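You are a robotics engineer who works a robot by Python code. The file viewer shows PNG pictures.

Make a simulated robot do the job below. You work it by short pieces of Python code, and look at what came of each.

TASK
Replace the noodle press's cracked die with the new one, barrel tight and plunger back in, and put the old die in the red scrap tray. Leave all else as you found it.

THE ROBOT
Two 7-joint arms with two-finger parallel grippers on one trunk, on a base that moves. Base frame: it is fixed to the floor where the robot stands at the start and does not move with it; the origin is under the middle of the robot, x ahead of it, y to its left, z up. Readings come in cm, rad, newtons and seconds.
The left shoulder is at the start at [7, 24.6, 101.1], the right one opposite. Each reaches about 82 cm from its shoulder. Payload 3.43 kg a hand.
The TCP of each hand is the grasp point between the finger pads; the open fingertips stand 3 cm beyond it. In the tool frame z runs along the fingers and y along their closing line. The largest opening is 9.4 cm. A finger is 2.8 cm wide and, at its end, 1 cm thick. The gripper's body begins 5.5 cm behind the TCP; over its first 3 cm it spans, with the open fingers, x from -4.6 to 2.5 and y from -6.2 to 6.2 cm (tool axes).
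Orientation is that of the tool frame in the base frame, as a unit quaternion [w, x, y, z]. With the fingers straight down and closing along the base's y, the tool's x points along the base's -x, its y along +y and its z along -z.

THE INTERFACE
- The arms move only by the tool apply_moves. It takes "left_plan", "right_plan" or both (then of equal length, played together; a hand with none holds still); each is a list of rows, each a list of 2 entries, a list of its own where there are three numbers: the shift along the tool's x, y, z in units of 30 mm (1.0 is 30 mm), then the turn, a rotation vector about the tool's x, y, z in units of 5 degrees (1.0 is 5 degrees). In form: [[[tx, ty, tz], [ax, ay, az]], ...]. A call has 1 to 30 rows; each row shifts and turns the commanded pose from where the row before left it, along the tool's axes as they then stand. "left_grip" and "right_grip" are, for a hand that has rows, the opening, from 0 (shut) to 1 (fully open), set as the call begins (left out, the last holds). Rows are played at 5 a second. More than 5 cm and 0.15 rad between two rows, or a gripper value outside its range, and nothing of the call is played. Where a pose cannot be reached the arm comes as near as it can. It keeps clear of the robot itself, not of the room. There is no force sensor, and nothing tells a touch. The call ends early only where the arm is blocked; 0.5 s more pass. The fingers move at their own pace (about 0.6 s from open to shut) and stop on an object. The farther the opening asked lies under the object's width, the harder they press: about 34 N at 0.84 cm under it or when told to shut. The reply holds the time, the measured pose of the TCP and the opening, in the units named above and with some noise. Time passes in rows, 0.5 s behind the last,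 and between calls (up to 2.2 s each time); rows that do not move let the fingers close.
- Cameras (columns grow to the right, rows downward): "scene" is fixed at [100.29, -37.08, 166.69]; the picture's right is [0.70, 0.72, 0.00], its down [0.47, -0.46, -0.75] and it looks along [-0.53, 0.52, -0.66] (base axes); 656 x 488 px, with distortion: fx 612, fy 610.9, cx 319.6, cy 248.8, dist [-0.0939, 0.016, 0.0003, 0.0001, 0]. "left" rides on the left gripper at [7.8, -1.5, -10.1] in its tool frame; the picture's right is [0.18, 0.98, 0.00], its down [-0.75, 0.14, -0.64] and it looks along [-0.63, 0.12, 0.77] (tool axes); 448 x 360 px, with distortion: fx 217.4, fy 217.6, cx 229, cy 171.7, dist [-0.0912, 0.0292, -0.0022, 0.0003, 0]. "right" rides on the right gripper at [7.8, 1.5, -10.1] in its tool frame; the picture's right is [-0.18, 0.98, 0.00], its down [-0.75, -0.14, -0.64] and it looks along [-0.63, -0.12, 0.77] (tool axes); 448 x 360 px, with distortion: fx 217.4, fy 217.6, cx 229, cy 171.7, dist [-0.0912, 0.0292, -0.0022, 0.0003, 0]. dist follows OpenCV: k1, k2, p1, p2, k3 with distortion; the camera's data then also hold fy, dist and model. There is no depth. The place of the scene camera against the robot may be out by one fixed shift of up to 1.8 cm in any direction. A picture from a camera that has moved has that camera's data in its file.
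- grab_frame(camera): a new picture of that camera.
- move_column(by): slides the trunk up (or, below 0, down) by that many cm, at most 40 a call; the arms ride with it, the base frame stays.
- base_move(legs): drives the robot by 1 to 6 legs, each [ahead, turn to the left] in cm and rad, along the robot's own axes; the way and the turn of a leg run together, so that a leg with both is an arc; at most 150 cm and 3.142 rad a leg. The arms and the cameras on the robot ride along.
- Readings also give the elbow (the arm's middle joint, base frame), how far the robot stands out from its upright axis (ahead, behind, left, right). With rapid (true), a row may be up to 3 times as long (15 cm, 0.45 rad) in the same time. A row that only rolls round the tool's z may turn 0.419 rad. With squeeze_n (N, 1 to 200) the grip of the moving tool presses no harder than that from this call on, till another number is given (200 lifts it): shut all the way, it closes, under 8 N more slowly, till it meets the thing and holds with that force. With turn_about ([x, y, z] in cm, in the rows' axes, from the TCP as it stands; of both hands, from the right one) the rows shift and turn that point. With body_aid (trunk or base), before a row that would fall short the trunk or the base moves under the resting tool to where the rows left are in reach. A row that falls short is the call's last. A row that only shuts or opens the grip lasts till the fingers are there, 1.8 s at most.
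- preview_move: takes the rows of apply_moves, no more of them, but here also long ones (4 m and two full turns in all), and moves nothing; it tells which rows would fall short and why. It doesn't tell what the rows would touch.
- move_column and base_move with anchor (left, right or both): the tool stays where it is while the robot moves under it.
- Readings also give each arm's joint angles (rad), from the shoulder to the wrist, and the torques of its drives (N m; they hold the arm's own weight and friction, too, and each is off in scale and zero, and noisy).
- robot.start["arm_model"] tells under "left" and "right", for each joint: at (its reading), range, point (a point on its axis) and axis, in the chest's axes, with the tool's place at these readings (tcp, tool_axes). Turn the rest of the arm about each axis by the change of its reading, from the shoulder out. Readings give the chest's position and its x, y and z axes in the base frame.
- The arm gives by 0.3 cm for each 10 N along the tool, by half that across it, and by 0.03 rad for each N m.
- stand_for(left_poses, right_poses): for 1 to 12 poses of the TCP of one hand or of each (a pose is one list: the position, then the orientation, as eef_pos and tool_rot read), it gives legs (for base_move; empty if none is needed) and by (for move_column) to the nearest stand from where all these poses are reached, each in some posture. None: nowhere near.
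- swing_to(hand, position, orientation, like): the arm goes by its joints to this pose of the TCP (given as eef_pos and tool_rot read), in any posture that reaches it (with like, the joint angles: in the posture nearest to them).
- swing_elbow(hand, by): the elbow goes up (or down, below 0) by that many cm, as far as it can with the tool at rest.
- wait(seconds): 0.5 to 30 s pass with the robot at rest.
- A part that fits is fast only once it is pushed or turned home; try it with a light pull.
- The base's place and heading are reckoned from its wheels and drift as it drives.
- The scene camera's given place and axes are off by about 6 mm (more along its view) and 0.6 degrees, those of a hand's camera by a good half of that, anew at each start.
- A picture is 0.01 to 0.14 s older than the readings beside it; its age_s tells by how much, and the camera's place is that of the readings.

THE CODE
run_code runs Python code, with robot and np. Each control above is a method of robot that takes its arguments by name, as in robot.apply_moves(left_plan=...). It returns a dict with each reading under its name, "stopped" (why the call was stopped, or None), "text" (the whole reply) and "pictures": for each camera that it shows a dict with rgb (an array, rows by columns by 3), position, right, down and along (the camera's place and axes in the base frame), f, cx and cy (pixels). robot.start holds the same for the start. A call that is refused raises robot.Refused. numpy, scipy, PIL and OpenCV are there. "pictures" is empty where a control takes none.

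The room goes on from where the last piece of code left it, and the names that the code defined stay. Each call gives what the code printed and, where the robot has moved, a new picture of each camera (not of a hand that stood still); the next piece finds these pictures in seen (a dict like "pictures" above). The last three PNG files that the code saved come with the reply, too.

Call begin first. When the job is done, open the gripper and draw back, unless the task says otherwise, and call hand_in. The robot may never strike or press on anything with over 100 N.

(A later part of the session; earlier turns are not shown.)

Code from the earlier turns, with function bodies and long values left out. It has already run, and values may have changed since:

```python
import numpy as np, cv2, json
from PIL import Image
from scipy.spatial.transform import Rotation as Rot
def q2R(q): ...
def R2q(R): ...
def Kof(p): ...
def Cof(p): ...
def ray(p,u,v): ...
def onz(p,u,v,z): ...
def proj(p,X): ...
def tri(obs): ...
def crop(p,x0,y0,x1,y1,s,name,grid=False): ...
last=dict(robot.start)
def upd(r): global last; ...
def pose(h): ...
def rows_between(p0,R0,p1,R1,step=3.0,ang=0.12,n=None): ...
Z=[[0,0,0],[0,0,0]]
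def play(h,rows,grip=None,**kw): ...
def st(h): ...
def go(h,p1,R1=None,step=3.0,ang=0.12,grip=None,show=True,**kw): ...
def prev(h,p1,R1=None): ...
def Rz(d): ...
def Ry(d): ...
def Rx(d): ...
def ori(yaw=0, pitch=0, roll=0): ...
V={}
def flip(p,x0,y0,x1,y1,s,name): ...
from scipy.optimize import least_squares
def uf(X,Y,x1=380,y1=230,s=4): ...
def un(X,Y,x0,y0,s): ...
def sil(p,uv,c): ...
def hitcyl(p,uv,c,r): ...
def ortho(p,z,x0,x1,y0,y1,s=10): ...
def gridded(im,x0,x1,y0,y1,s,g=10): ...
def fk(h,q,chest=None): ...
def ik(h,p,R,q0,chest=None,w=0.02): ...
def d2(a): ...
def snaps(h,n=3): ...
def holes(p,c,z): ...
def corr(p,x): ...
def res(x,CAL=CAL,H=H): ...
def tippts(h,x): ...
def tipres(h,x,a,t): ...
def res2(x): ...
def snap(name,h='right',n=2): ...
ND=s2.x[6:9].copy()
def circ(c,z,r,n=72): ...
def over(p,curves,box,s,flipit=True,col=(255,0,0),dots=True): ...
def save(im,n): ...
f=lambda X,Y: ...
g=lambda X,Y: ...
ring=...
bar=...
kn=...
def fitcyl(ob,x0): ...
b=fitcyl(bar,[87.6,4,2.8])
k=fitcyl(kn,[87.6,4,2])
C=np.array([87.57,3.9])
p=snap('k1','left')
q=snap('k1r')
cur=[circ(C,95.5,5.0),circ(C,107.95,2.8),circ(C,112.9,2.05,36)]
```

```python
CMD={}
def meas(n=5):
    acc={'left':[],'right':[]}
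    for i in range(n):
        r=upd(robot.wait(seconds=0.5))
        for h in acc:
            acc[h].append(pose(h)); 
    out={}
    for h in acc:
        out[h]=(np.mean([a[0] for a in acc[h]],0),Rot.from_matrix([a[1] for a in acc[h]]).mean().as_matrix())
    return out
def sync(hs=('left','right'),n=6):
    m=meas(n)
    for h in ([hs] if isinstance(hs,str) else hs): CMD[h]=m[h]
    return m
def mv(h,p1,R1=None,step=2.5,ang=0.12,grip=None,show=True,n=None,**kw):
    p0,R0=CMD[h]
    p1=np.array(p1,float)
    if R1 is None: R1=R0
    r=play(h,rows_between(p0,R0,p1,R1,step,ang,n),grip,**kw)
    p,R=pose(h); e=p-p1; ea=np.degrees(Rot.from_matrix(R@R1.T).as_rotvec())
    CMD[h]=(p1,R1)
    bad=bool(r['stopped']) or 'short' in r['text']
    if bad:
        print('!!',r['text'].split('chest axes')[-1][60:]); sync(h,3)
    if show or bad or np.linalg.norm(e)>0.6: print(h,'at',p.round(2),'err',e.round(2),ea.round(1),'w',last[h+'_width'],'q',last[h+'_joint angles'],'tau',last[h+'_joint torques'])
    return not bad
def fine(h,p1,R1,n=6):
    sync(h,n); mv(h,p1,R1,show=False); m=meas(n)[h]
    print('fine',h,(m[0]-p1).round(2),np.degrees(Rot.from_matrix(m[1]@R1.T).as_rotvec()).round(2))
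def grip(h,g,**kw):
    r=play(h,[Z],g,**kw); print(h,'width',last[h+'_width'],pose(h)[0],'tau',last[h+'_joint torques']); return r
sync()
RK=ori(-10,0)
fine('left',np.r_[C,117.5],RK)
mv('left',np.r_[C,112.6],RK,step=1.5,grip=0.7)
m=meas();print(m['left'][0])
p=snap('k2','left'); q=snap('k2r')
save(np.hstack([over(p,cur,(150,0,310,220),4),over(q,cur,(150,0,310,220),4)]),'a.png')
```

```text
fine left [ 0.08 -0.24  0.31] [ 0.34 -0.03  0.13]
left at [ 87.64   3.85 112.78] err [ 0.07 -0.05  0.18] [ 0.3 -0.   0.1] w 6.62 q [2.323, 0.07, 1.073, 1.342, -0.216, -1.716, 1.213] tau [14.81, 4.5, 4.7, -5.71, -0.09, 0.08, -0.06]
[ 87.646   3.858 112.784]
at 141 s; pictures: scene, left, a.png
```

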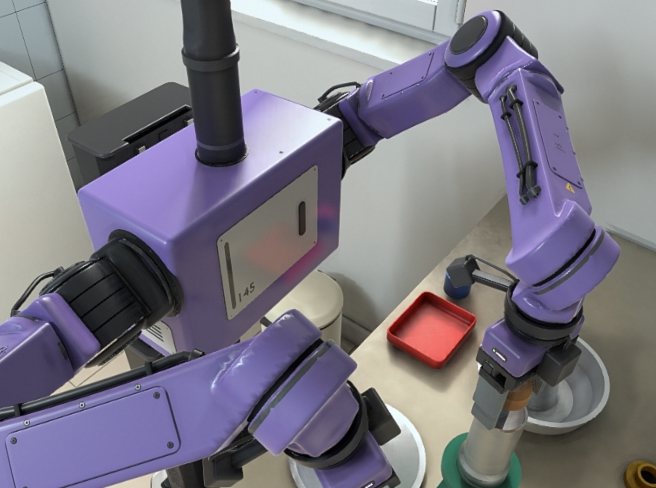

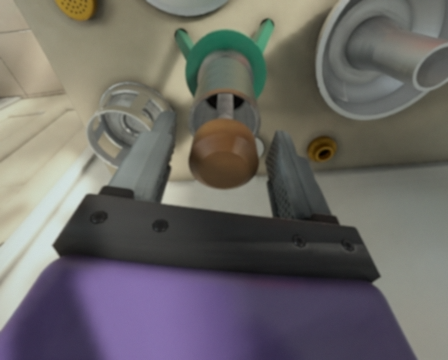

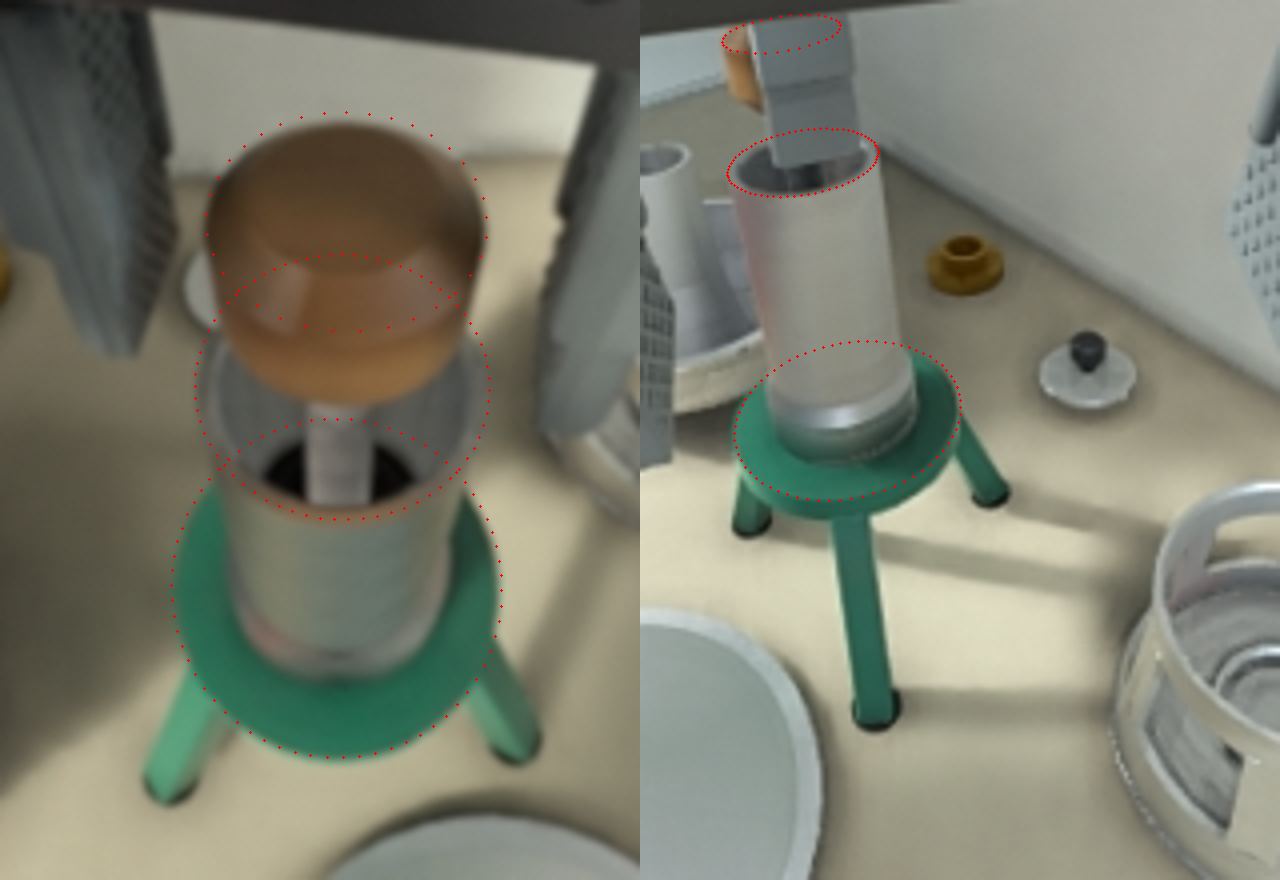

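```python
mv('left',np.r_[C,112.1],RK,show=False)
grip('left',0.0,squeeze_n=25)
m=meas(4);PL_GRASP=m['left'];print(PL_GRASP[0],last['left_width'])
p=snap('k3','left')
mv('left',np.r_[C,116.1],RK,step=0.8)
p=snap('k4','left'); q=snap('k4r')
save(np.hstack([over(p,cur[:2],(150,0,310,220),4),over(q,cur[:2],(150,0,310,220),4)]),'a.png')
```

```text
left width 4.11 [ 87.55   3.78 112.23] tau [13.62, 3.67, 4.7, -5.98, 0.02, 0.09, -0.03]
[ 87.55   3.78 112.23] 4.11
left at [ 87.71   3.81 116.26] err [ 0.14 -0.09  0.16] [ 0.3 -0.   0.1] w 4.11 q [2.351, 0.056, 1.101, 1.265, -0.138, -1.829, 1.239] tau [15.5, 4.25, 4.89, -6.44, 0.14, 0.07, 0.08]
at 147 s; pictures: scene, left, a.png
```

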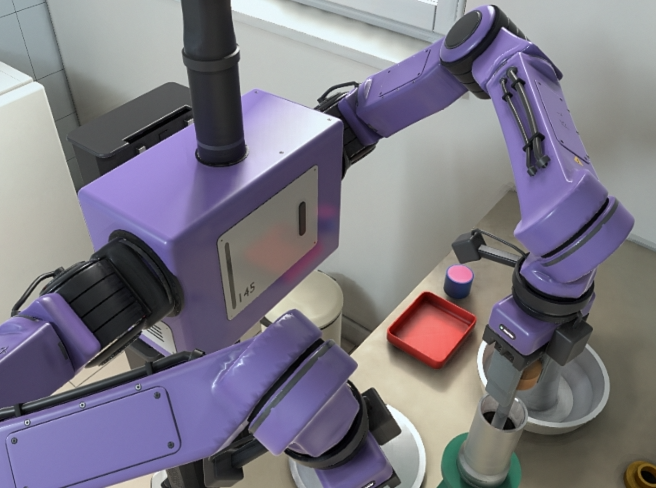

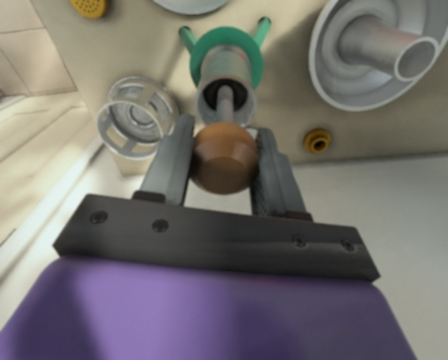

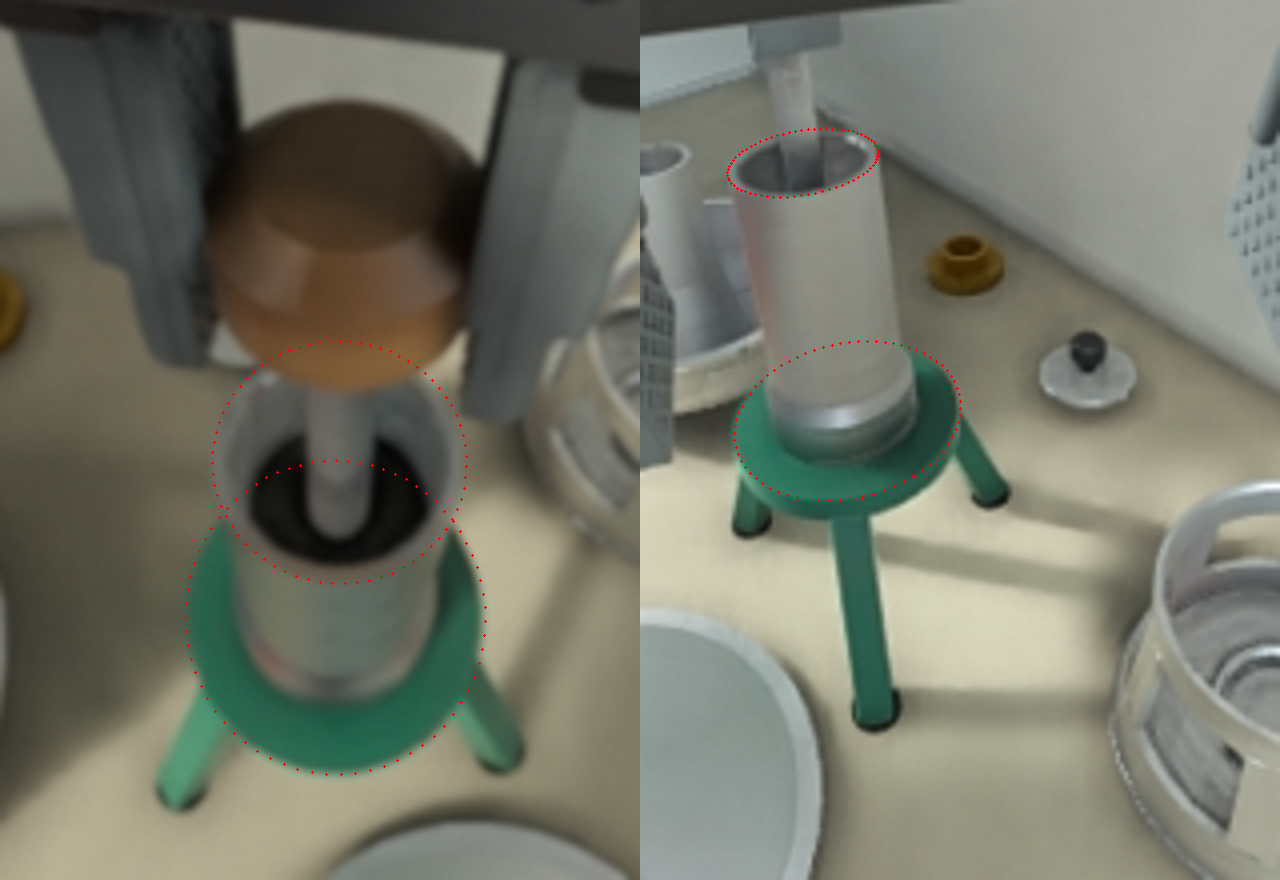

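```python
mv('left',np.r_[C,124.6],RK,step=1.0)
p=snap('k5','left'); q=snap('k5r')
save(np.hstack([over(p,cur[:2],(150,0,310,220),4),over(q,cur[:2],(150,0,310,220),4)]),'a.png')
```

```text
left at [ 87.35   3.66 124.6 ] err [-0.22 -0.24  0.  ] [ 0.3 -0.   0.1] w 4.11 q [2.44, -0.033, 1.094, 1.014, 0.119, -2.114, 1.295] tau [15.02, 6.13, 3.29, -6.58, -0.09, 0.09, -0.03]
at 149 s; pictures: scene, left, a.png
```

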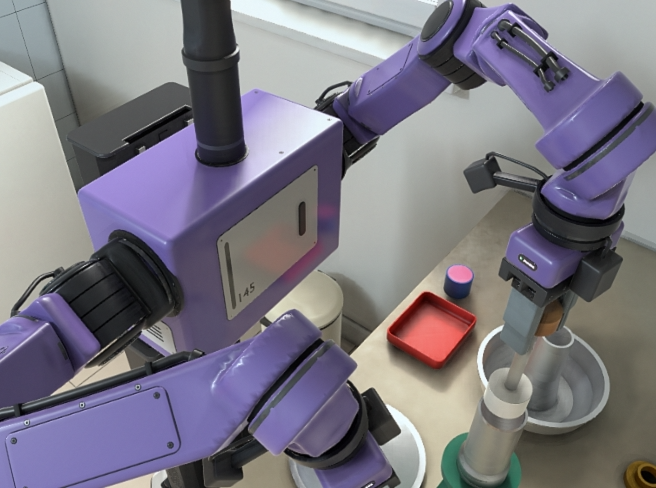

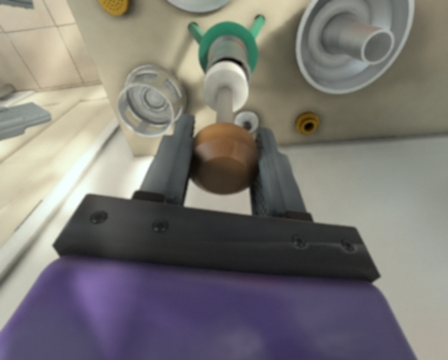

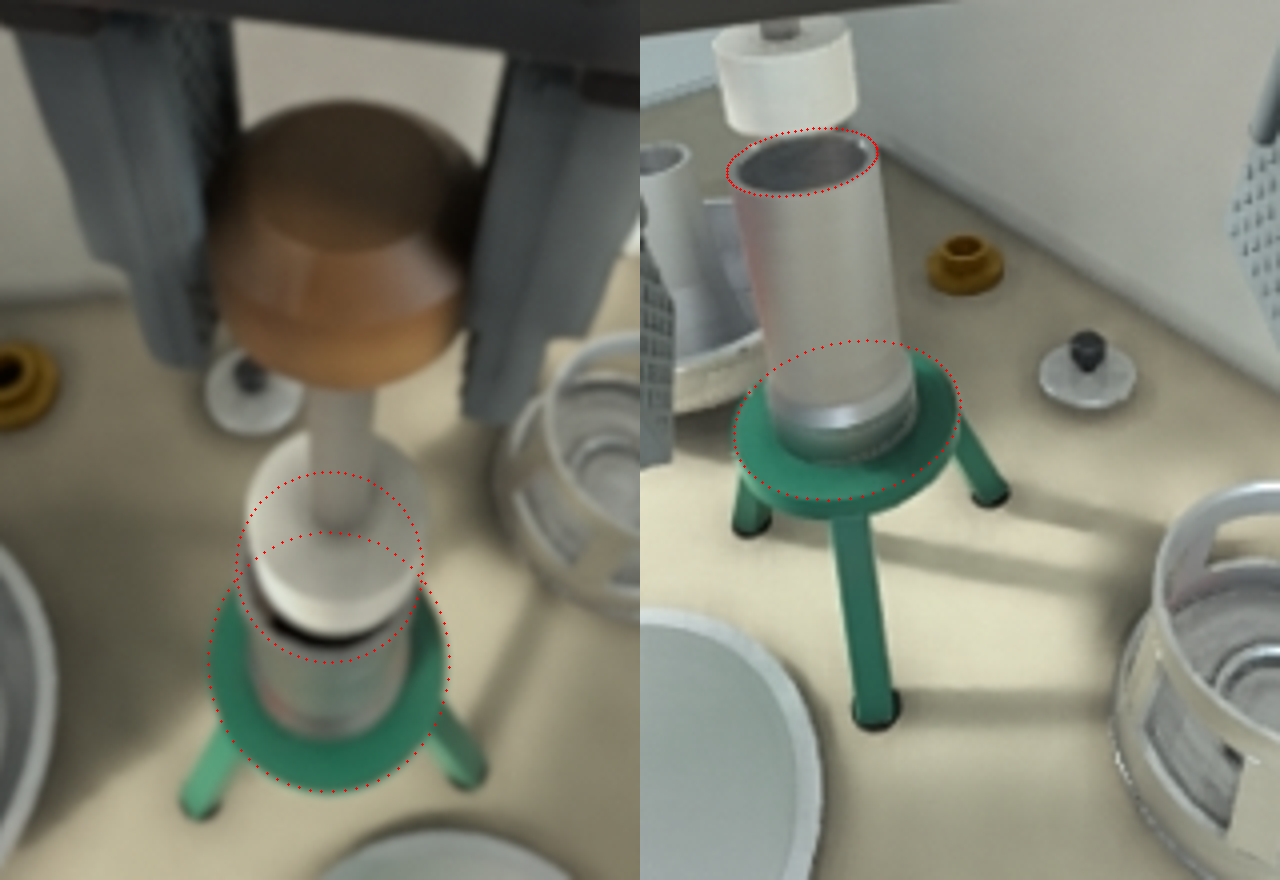

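```python
m=meas(4)['left'];print(m[0])
q=V['k5r']
for uv in[(73,50),(85,120),(211,30),(219,105)]: print(np.round(sil(q,g(*uv),C),2))
print(hitcyl(q,g(155,135),C,2.3),hitcyl(q,g(148,64),C,2.3))
print('bore',np.round(sil(q,g(98,177),C),2),np.round(sil(q,g(226,150),C),2))
for pp in ([82,50,124.6],[82,50,99]):
    qq,e,ea=ik('left',np.array(pp),ori(10,0),last['left_joint angles']);print(d2(qq),e,fk('left',qq)[2][3].round(0))
# table height from the corner feature seen by several views
print('feet z ~84.9; die top',ND)
```

```text
[ 87.5375   3.6075 124.685 ]
[  2.38 112.7 ]
[  2.47 110.09]
[  2.42 112.69]
[  2.35 109.84]
[ 86.82557008   1.72380514 109.99012378] [ 86.98684909   1.67515506 112.5143367 ]
bore [  2.44 107.79] [  2.38 108.01]
[ 2.62  0.89  0.79  1.21 -0.13 -2.42  1.11] 0.002130622803416821 [ 51.  48. 132.]
[ 2.29  1.21  0.76  1.64 -0.81 -1.72  0.87] 0.0033124642504347604 [ 49.  53. 122.]
feet z ~84.9; die top [ 79.55836868 -17.09148217  86.83301389]
at 151 s; pictures: scene
```

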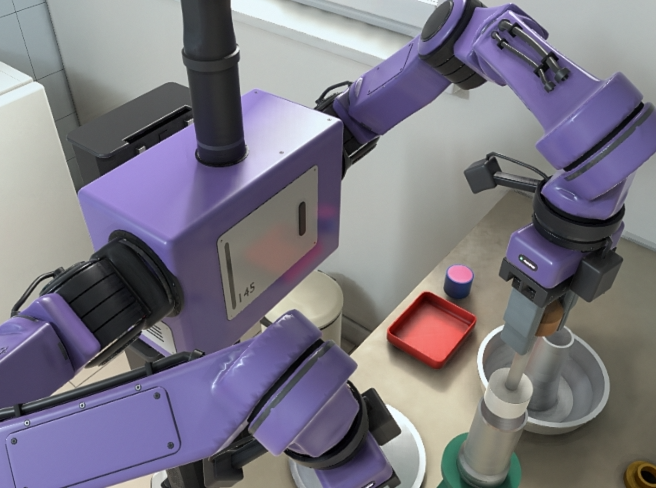

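```python
PLP=np.array([81.,48.]);RP=ori(10,0)
mv('left',np.r_[PLP,124.6],RP)
mv('left',np.r_[PLP,102],RP)
fine('left',np.r_[PLP,100.6],RP)
p=snap('k6','left')
sc=robot.grab_frame(camera='scene')['pictures']['scene']
crop(sc,540,200,656,340,6,'a.png')
```

```text
left at [ 80.94  47.93 124.98] err [-0.06 -0.07  0.38] [ 0.5 -0.2 -0.5] w 4.11 q [2.69, 0.902, 0.763, 1.319, -0.12, -2.398, 1.159] tau [12.64, -9.18, 6.37, -3.9, 0.05, 0.07, 0.04]
left at [ 80.9   48.22 102.44] err [-0.1   0.22  0.44] [ 0.4 -0.3 -0.4] w 4.11 q [2.398, 1.229, 0.757, 1.721, -0.756, -1.834, 0.974] tau [12.14, -7.81, 8.42, -1.97, -0.08, 0.15, -0.01]
fine left [ 0.02  0.15 -0.04] [0.1  0.12 0.1 ]
at 165 s; pictures: scene, left, a.png
```

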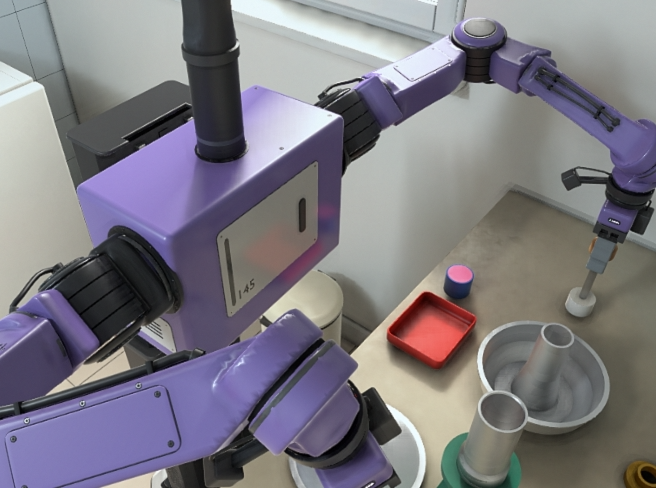

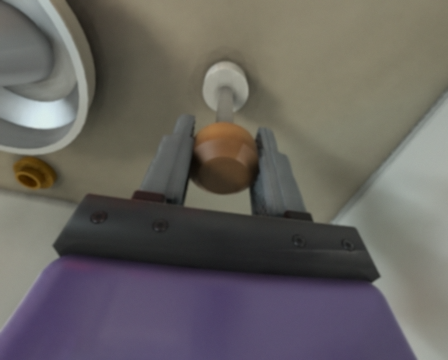

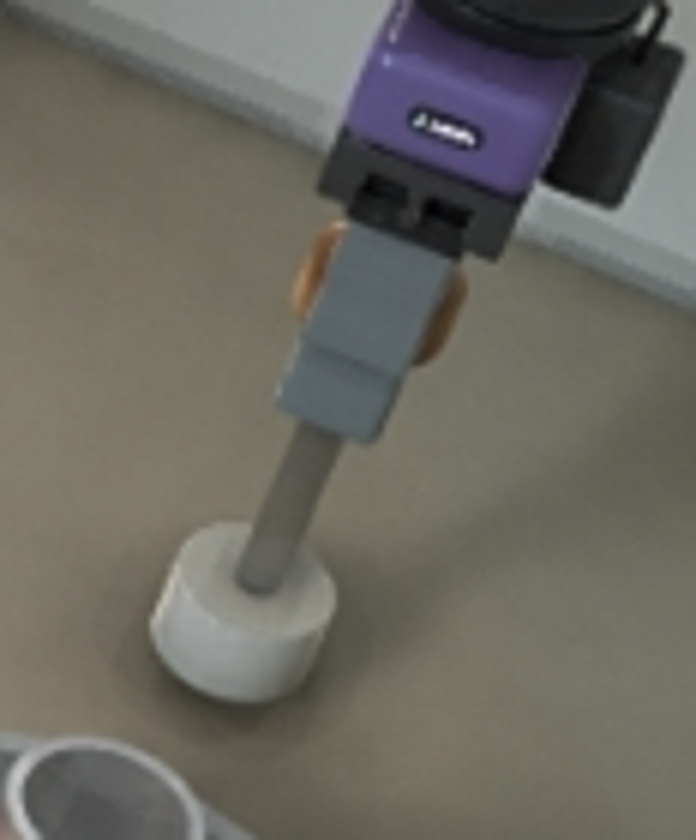

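```python
def jac(h,q):
    p0,R0,_=fk(h,q);J=np.zeros((6,7))
    for i in range(7):
        qq=np.array(q,float);qq[i]+=1e-4;p,R,_=fk(h,qq)
        J[:3,i]=(p-p0)/1e-4/100;J[3:,i]=Rot.from_matrix(R@R0.T).as_rotvec()/1e-4
    return J
def tau(h,n=2):
    T=[last[h+'_joint torques']];P=[last[h+'_eef_pos']]
    for i in range(n-1):
        upd(robot.wait(seconds=0.5));T.append(last[h+'_joint torques']);P.append(last[h+'_eef_pos'])
    return np.mean(T,0),np.mean(P,0)
def force(h,t,t0):
    J=jac(h,last[h+'_joint angles'])
    W=np.array([1/.5,1/.5,1/.3,1/.3,1/.15,1/.15,1/.06])
    A=(J.T*W[:,None]);reg=np.diag([1e-2]*3+[0.5]*3)
    w=np.linalg.lstsq(np.vstack([A,reg]),np.r_[(t-t0)*W,np.zeros(6)],rcond=None)[0]
    return -w   # force of the world on the tool
def descend(h,zmin,dz=0.2,flim=5,n=2):
    t0,_=tau(h,3)
    while CMD[h][0][2]-dz>=zmin-1e-6:
        mv(h,CMD[h][0]-[0,0,dz],show=False)
        t,P=tau(h,n);F=force(h,t,t0)
        print('z cmd %.2f'%CMD[h][0][2],'meas',P.round(2),'F',F[:3].round(1),'M',F[3:].round(2))
        if F[2]>flim: return True
    return False
descend('left',98.4)
```

```text
z cmd 100.40 meas [ 81.02  47.95 100.31] F [ 1.2  1.2 -0.3] M [-0.18  0.16 -0.  ]
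z cmd 100.20 meas [80.97 47.95 99.98] F [3.2 1.  0.3] M [-0.18  0.67  0.01]
z cmd 100.00 meas [80.99 47.82 99.9 ] F [-1.5  0.5  0.8] M [-0.08 -0.21  0.  ]
z cmd 99.80 meas [81.04 47.82 99.68] F [3.5 1.6 3.7] M [ 0.05  0.58 -0.01]
z cmd 99.60 meas [81.04 47.81 99.68] F [0.9 1.9 8.4] M [0.1  0.3  0.05]
at 171 s; pictures: scene, left
```

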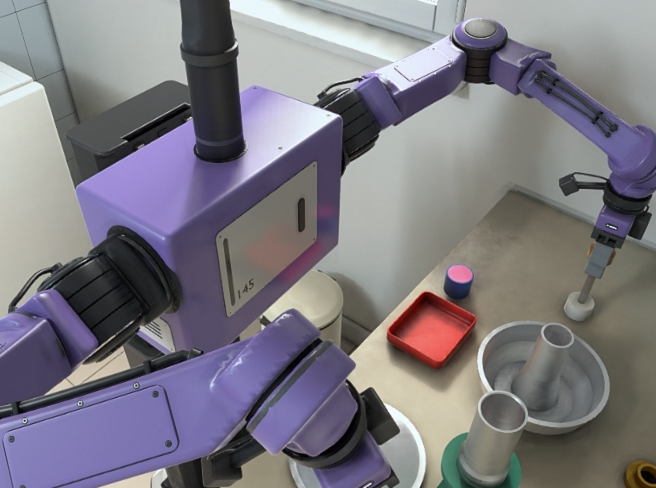

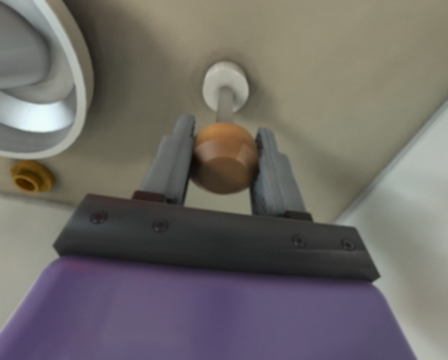

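```python
mv('left',CMD['left'][0]+[0,0,0.15],show=False)
PL_PUT=meas(3)['left'];print(PL_PUT[0])
grip('left',0.55);grip('left',0.8)
upd(robot.wait(seconds=1))
p=snap('k7','left')
mv('left',np.r_[PLP,112],RP,step=1.5)
p=snap('k8','left')
```

```text
[81.05       47.81666667 99.68      ]
left width 5.16 [81.08 47.8  99.64] tau [11.51, -7.0, 7.99, -1.78, 0.08, -0.05, -0.04]
left width 7.54 [81.1  47.81 99.63] tau [11.21, -7.27, 7.73, -2.02, 0.02, 0.01, -0.03]
left at [ 81.1   47.74 111.8 ] err [ 0.1  -0.26 -0.2 ] [-0.2  0.4  0.1] w 7.54 q [2.543, 1.124, 0.763, 1.613, -0.506, -2.053, 1.063] tau [10.82, -9.0, 7.56, -3.19, 0.05, 0.05, -0.05]
at 178 s; pictures: scene, left
```

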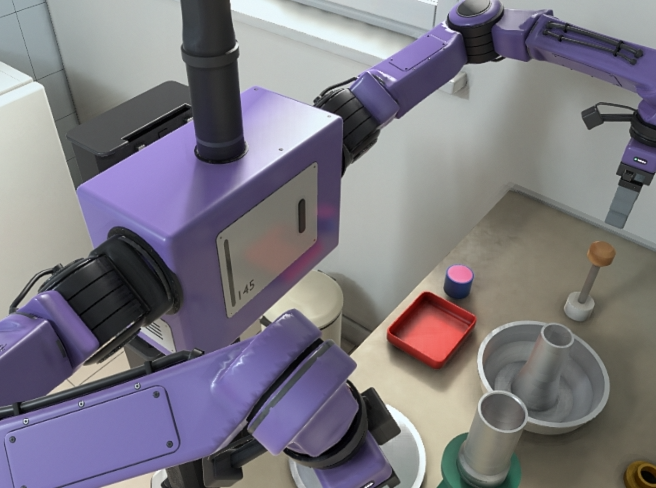

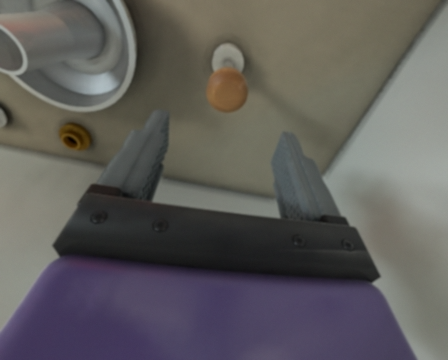

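```python
mv('left',[82,36,120],ori(0,0),show=False)
footR=np.array([84.56,-2.94]);u=(footR-C)/np.linalg.norm(footR-C);print(u,np.degrees(np.arctan2(-u[1],-u[0])),np.linalg.norm(footR-C))
YL=np.degrees(np.arctan2(-u[1],-u[0]))
RL=ori(YL,43)
G=np.r_[C+6.0*u,90.3]
qq,e,ea=ik('right',G,RL,last['right_joint angles']);print(d2(qq),e,fk('right',qq)[2][3].round(0))
sync('right',3)
pre=np.r_[C+11.5*u,98]
mv('right',pre+[0,0,6],ori(YL,33),grip=0.55)
p=snap('g1')
mv('right',pre,ori(YL,35))
p=snap('g2')
save(np.hstack([over(V[k],cur[:1],(150,0,310,220),4) for k in('g1','g2')]),'a.png')
```

```text
[-0.40278346 -0.9152953 ] 66.24769840412674 7.472998059681265
[ 1.55  1.01  1.21  2.18 -1.9  -0.63  0.53] 0.004719406067380288 [ 70. -44. 115.]
right at [ 82.79  -6.46 104.23] err [-0.15  0.17  0.23] [0.  0.1 0. ] w 5.16 q [2.21, 1.14, 1.051, 2.328, -1.129, -1.028, 0.401] tau [9.24, -3.84, 7.7, -1.85, -0.02, 0.53, -0.02]
right at [82.86 -6.6  98.22] err [-0.08  0.03  0.22] [ 0.3 -0.3  0. ] w 5.16 q [2.051, 1.164, 0.993, 2.349, -1.407, -0.86, 0.396] tau [9.87, -2.46, 7.52, 0.06, -0.03, 0.45, -0.01]
at 184 s; pictures: scene, right, left, a.png
```

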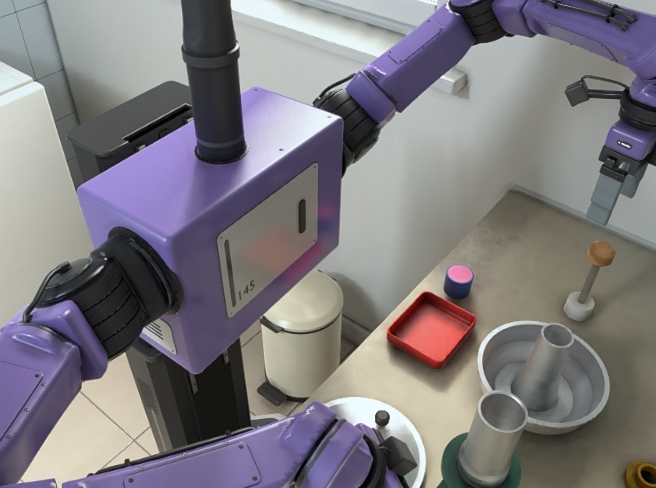

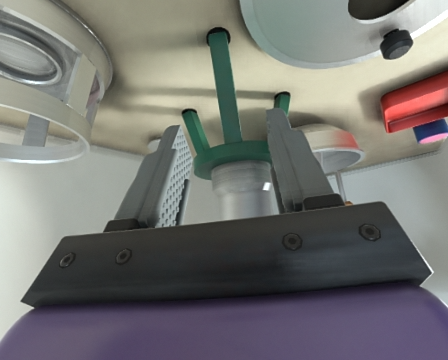

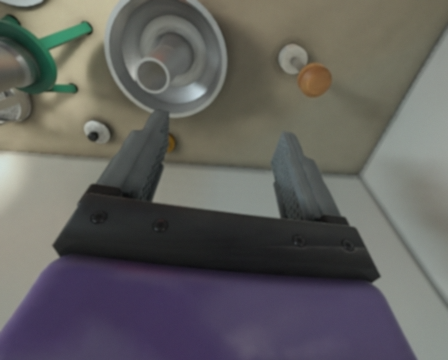

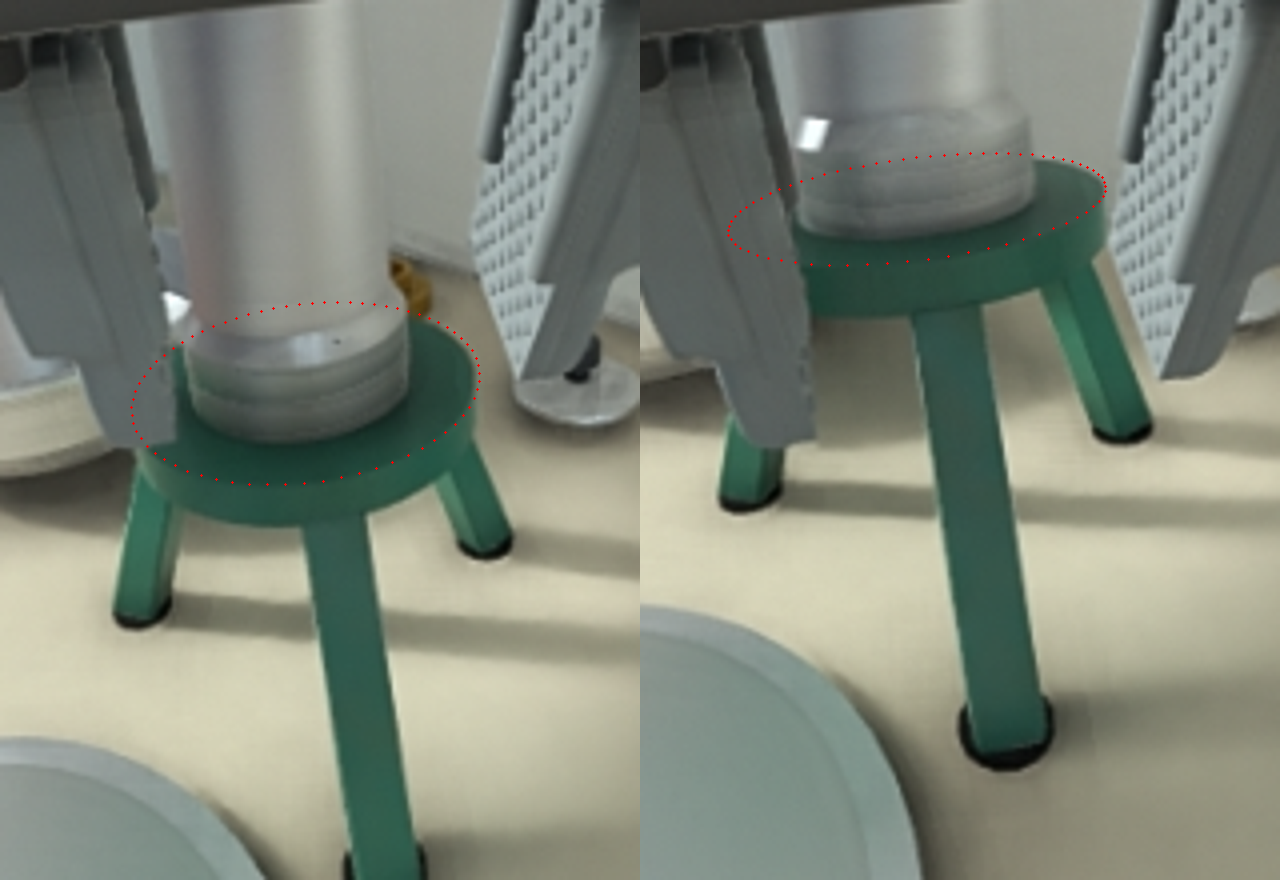

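```python
tv=np.array([-u[1],u[0]])
def legpt(p,uv):
    o,d=ray(p,*uv)
    # outer face: r = 8.1-(z-85.3)*0.39
    n=np.r_[u,0.39]; c0=C@u+8.1+85.3*0.39
    X=o+d*(c0-o@n)/(d@n); return np.array([(X[:2]-C)@u,(X[:2]-C)@tv,X[2]]).round(2)
for k,pts in [('g1',[(303,525),(367,517),(328,700),(392,690),(352,870),(417,860)]),('g2',[(272,316),(340,305),(303,550),(372,540),(335,752),(402,745)])]:
    for a in pts: print(k,legpt(V[k],g(*a)))
print('foot',onz(V['g2'],*g(366,730),85.25),'r',np.linalg.norm(onz(V['g2'],*g(319,735),85.25)-onz(V['g2'],*g(414,722),85.25))/2)
```

```text
g1 [ 4.66 -0.84 94.11]
g1 [ 4.7   0.74 94.02]
g1 [ 6.24 -0.88 90.07]
g1 [ 6.27  0.71 89.99]
g1 [ 7.79 -0.93 86.09]
g1 [ 7.84  0.69 85.98]
g2 [ 4.66 -0.74 94.13]
g2 [ 4.65  0.79 94.14]
g2 [ 6.5  -0.82 89.4 ]
g2 [ 6.52  0.7  89.34]
g2 [ 8.08 -0.79 85.34]
g2 [ 8.14  0.67 85.2 ]
foot [84.48384089 -3.05613464 85.25      ] r 1.0618410585418943
at 184 s; pictures: none, as the robot has not moved
```

```python
G=np.r_[C+5.9*u-0.05*tv,90.3]
mv('right',G-6*RL[:,2],RL,grip=0.42,step=1.5)
fine('right',G-4*RL[:,2],RL,4)
mv('right',G,RL,step=1.0)
m=meas(4)['right'];print(m[0]-G,'tang',(m[0]-G)[:2]@tv)
p=snap('g3')
save(over(p,cur[:1],(130,0,330,220),4),'a.png')
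```

```text
right at [83.32 -5.07 94.51] err [-0.18  0.16 -0.18] [ 0.4  0.1 -0.1] w 3.95 q [1.909, 1.155, 0.956, 2.332, -1.73, -0.6, 0.44] tau [9.56, -2.19, 7.37, 0.77, -0.05, 0.62, -0.07]
fine right [-0.   -0.18  0.09] [-0.3  -0.03 -0.05]
right at [85.11 -1.53 90.61] err [-0.04 -0.05  0.31] [-0.3 -0.  -0.1] w 3.95 q [1.768, 0.955, 0.993, 2.192, -1.946, -0.534, 0.627] tau [11.03, -0.74, 7.99, 1.45, -0.11, 0.46, -0.01]
[-0.08781283 -0.0923969   0.27      ] tang -0.04315872885823351
at 193 s; pictures: scene, right, a.png
```

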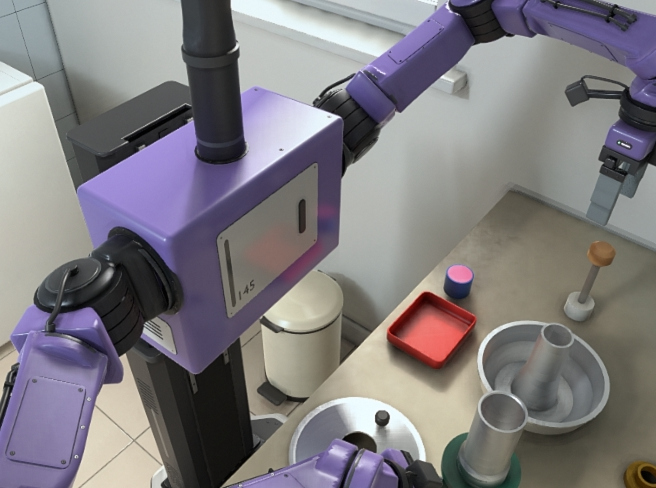

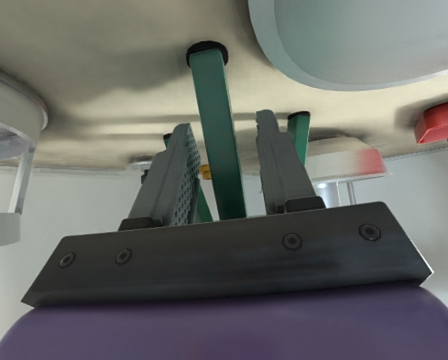

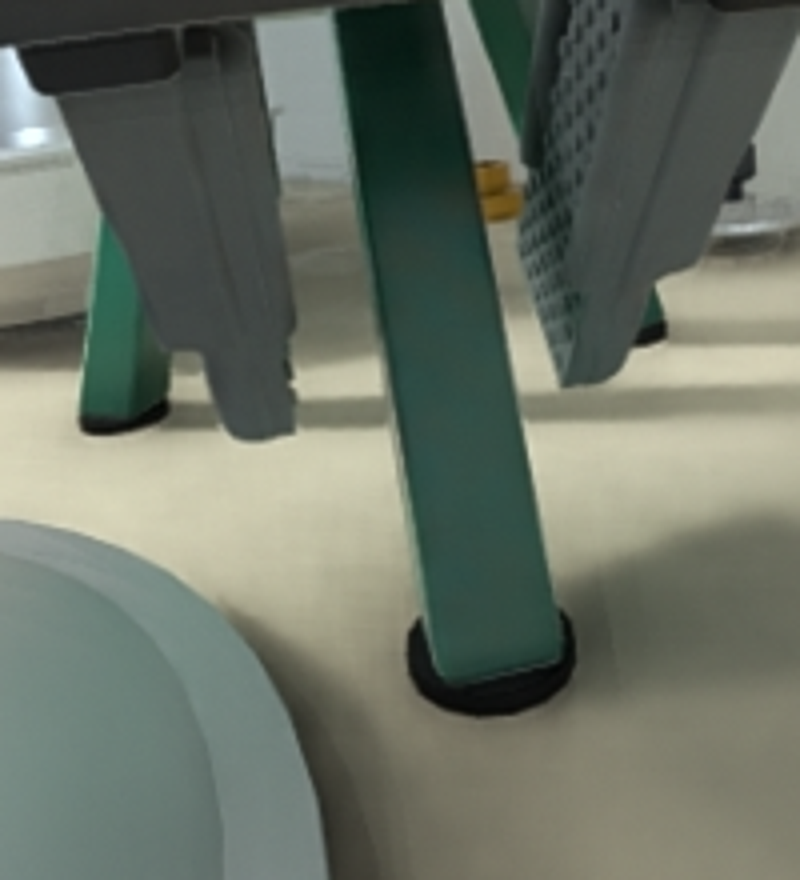

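```python
grip('right',0.0,squeeze_n=15)
grip('right',0.0,squeeze_n=200)
upd(robot.wait(seconds=1))
RHOLD=meas(3)['right'];print(RHOLD[0]);TR0,_=tau('right',4)
snap('g4')
sync('left',3)
mv('left',np.r_[C+[3,0],120],ori(-10,0),grip=0.85)
p=snap('b1','left')
fine('left',np.r_[C,114],ori(-10,0),4)
p=snap('b2','left')
save(np.hstack([over(V[k],cur[:2],(150,0,310,220),4) for k in('b1','b2')]),'a.png')
qq=last['left_joint angles']
for yaw in range(-10,-260,-40):
    qq,e,ea=ik('left',np.r_[C,106],ori(yaw,0),qq);print(yaw,d2(qq),round(e,3))
```

```text
right width 2.04 [85.12 -1.55 90.39] tau [11.49, -1.69, 7.54, 1.3, 0.0, 0.51, 0.06]
right width 2.01 [85.12 -1.55 90.39] tau [11.48, -1.37, 7.56, 1.06, -0.03, 0.62, -0.15]
[85.12 -1.55 90.39]
left at [ 90.66   3.8  120.01] err [ 0.09 -0.1   0.01] [ 0.3 -0.1  0.2] w 7.97 q [2.302, -0.044, 1.114, 0.991, -0.054, -2.014, 1.237] tau [14.89, 5.03, 4.08, -5.71, 0.05, 0.13, 0.1]
fine left [0.1  0.28 0.  ] [-0.09  0.24 -0.1 ]
-10 [ 2.22  0.08  1.03  1.44 -0.38 -1.52  1.19] 0.001
-50 [ 2.1   0.14  1.18  1.44 -0.5  -1.64  0.61] 0.001
-90 [ 1.98  0.18  1.33  1.44 -0.6  -1.77  0.02] 0.001
-130 [ 1.86  0.2   1.47  1.44 -0.67 -1.91 -0.58] 0.001
-170 [ 1.74  0.21  1.62  1.44 -0.72 -2.06 -1.17] 0.001
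-210 [ 1.62  0.19  1.76  1.44 -0.76 -2.22 -1.76] 0.001
-250 [ 1.5   0.16  1.91  1.44 -0.77 -2.41 -2.34] 0.001
at 209 s; pictures: scene, right, left, a.png
```

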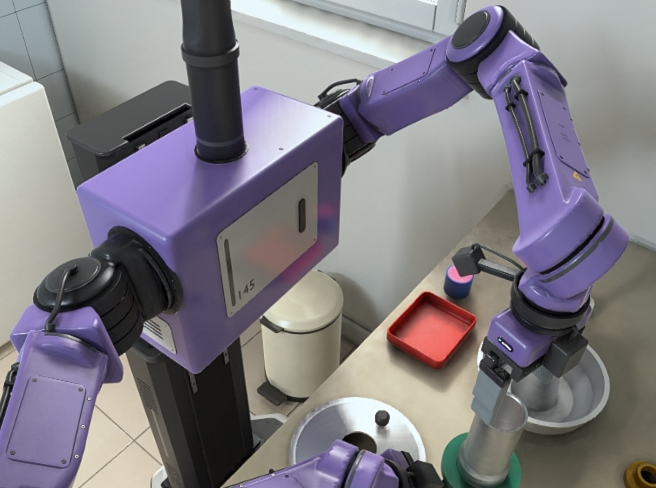

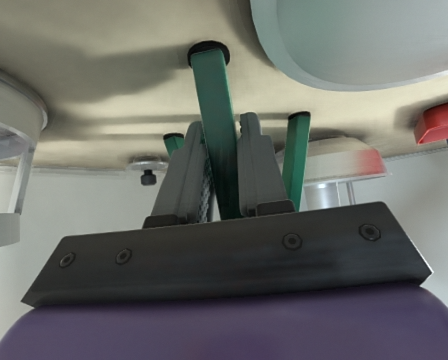

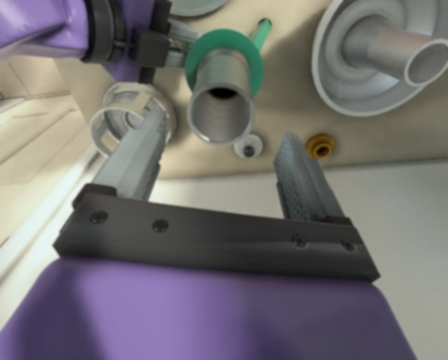

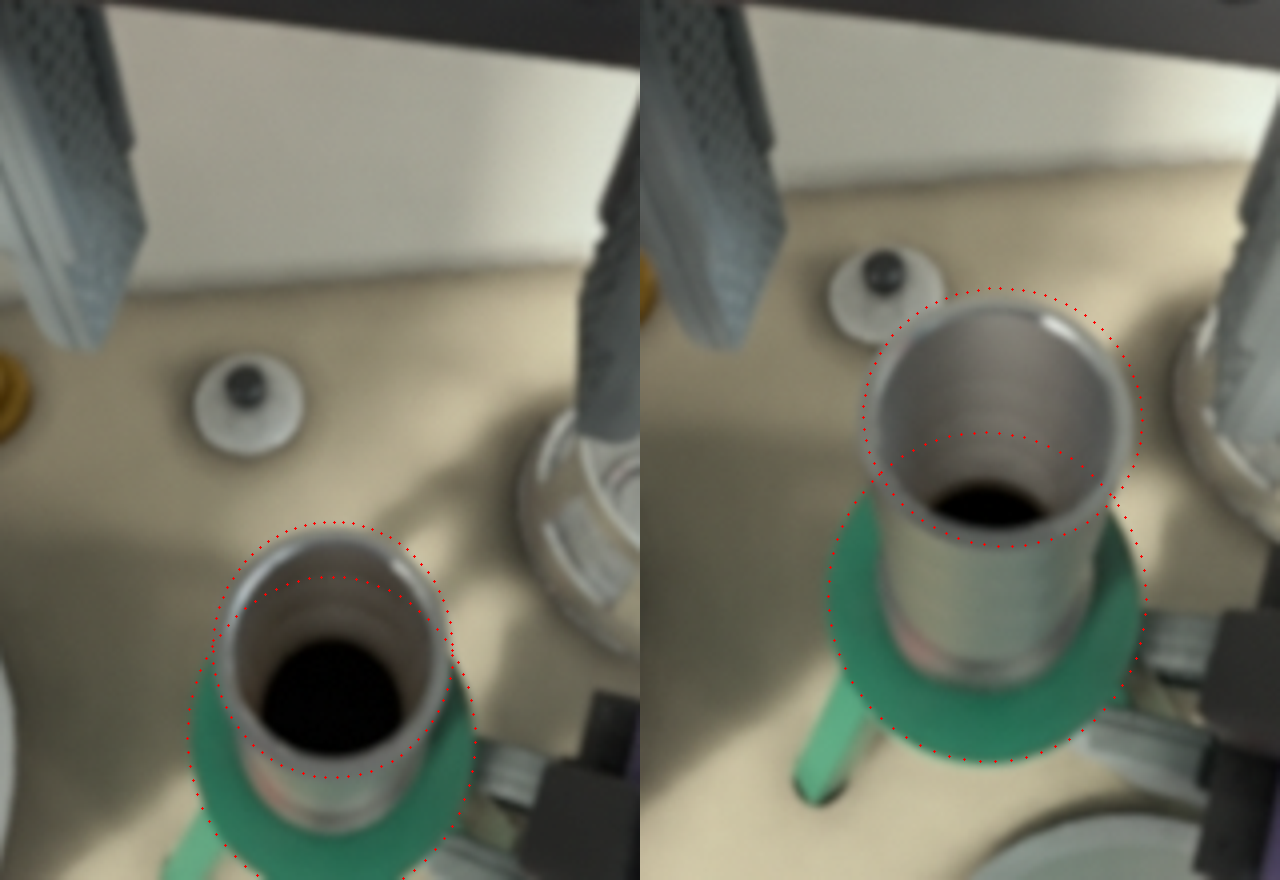

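```python
mv('left',np.r_[C,114],ori(-100,0),ang=0.2)
mv('left',np.r_[C,114],ori(-200,0),ang=0.2)
fine('left',np.r_[C,113],ori(-200,0),4)
p=snap('b3','left');st('left')
save(over(p,cur[:2],(150,0,310,220),4),'a.png')
```

```text
left at [ 87.56   4.09 114.09] err [-0.01  0.19  0.09] [-0.2  0.3 -0.2] w 7.97 q [2.028, 0.168, 1.475, 1.326, -0.436, -2.046, -0.056] tau [14.88, 3.11, 7.13, -3.05, -0.08, 0.06, -0.06]
left at [ 87.67   4.15 113.94] err [ 0.1   0.25 -0.06] [-0.3  0.1 -0.3] w 7.97 q [1.723, 0.143, 1.871, 1.337, -0.531, -2.466, -1.454] tau [15.62, 1.1, 6.47, -0.34, -0.06, 0.1, 0.01]
fine left [-0.08  0.04  0.15] [-0.25 -0.07 -0.15]
left pos [ 87.49   3.93 113.15] x [ 0.939 -0.344  0.003] z [ 0.001 -0.004 -1.   ] w 7.97 q [1.703, 0.143, 1.869, 1.356, -0.559, -2.447, -1.452] tau [15.94, 1.33, 7.16, -0.63, -0.03, 0.04, 0.03] elbow [70.4, 30.69, 120.93]
at 218 s; pictures: scene, left, a.png
```

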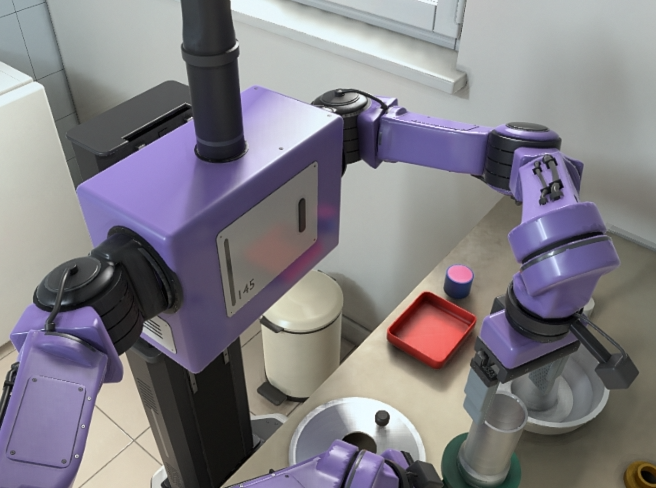

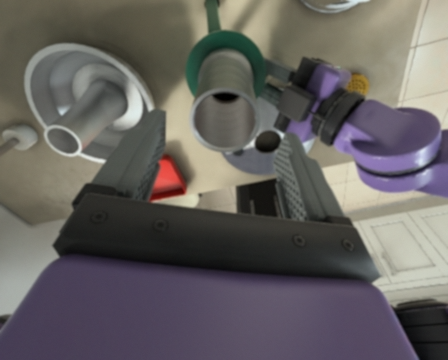

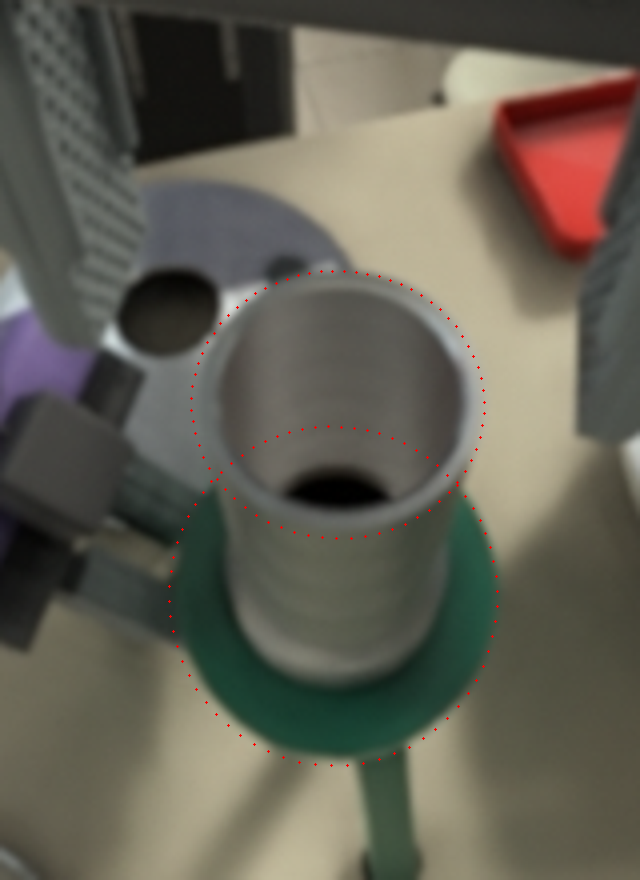

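```python
ZB=105.5
mv('left',np.r_[C,ZB],ori(-200,0),step=1.5)
m=meas(3)['left'];print(m[0])
TL0,_=tau('left',4)
grip('left',0.0,squeeze_n=200)
t,P=tau('left',3);print('F',force('left',t,TL0).round(2),P,last['left_width'])
snap('b4','left');snap('b4r')
YAW=-200
def turn(dyaw,dz=0,ang=0.06,n=2):
    global YAW
    YAW+=dyaw
    ok=mv('left',CMD['left'][0]+[0,0,dz],Rz(dyaw)@CMD['left'][1],ang=ang,show=False)
    t,P=tau('left',n);tr=np.array(last['right_joint torques'])
    p,R=pose('left');lag=np.degrees(Rot.from_matrix(CMD['left'][1]@R.T).as_rotvec()[2])
    Fr=force('right',tr,TR0)
    print('yaw',YAW,'lag %.1f'%lag,'P',P.round(2),'zc %.2f'%CMD['left'][0][2],'t7 %.2f'%t[6],'Fr',Fr.round(1),'rp',(pose('right')[0]-RHOLD[0]).round(2),'w',last['left_width'],last['right_width'],'q7',last['left_joint angles'][6])
    return ok
for i in range(4): turn(5)
snap('b5','left');snap('b5r')
save(np.hstack([V[k]['rgb'][:230,120:340] for k in('b4','b5','b4r','b5r')]),'a.png')
```

```text
left at [ 87.53   4.04 105.5 ] err [-0.04  0.14  0.  ] [-0.2 -0.1 -0.1] w 7.97 q [1.529, 0.178, 1.855, 1.452, -0.789, -2.323, -1.525] tau [16.37, -0.43, 7.41, -0.01, -0.07, 0.12, -0.05]
[ 87.55         4.04666667 105.50333333]
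left width 5.59 [ 87.52   3.89 105.31] tau [16.48, 2.38, 7.76, -0.78, -0.97, -0.49, 0.17]
F [-4.04 -2.69  0.1   0.1   0.06 -0.21] [ 87.52   3.89 105.31] 5.59
yaw -195 lag 0.7 P [ 87.52   3.89 105.31] zc 105.50 t7 0.34 Fr [ 0.8  4.8  0.9 -0.4 -0.1 -0.3] rp [ 0.   -0.01  0.  ] w 5.59 2.01 q7 -1.44
yaw -190 lag 0.7 P [ 87.52   3.9  105.32] zc 105.50 t7 0.32 Fr [ 2.6  3.8  0.8 -0.2  0.5  0.5] rp [-0.01 -0.02  0.  ] w 5.59 2.01 q7 -1.372
yaw -185 lag 0.6 P [ 87.52   3.9  105.32] zc 105.50 t7 0.22 Fr [ 3.2  3.5  1.6 -0.3  0.7  0.7] rp [-0.01 -0.02  0.  ] w 5.59 2.01 q7 -1.302
yaw -180 lag 0.2 P [ 87.52   3.9  105.33] zc 105.50 t7 0.18 Fr [ 2.4  0.3  2.3 -0.1  0.5  0.5] rp [-0.01 -0.02  0.  ] w 5.59 2.01 q7 -1.227
at 230 s; pictures: scene, left, a.png
```

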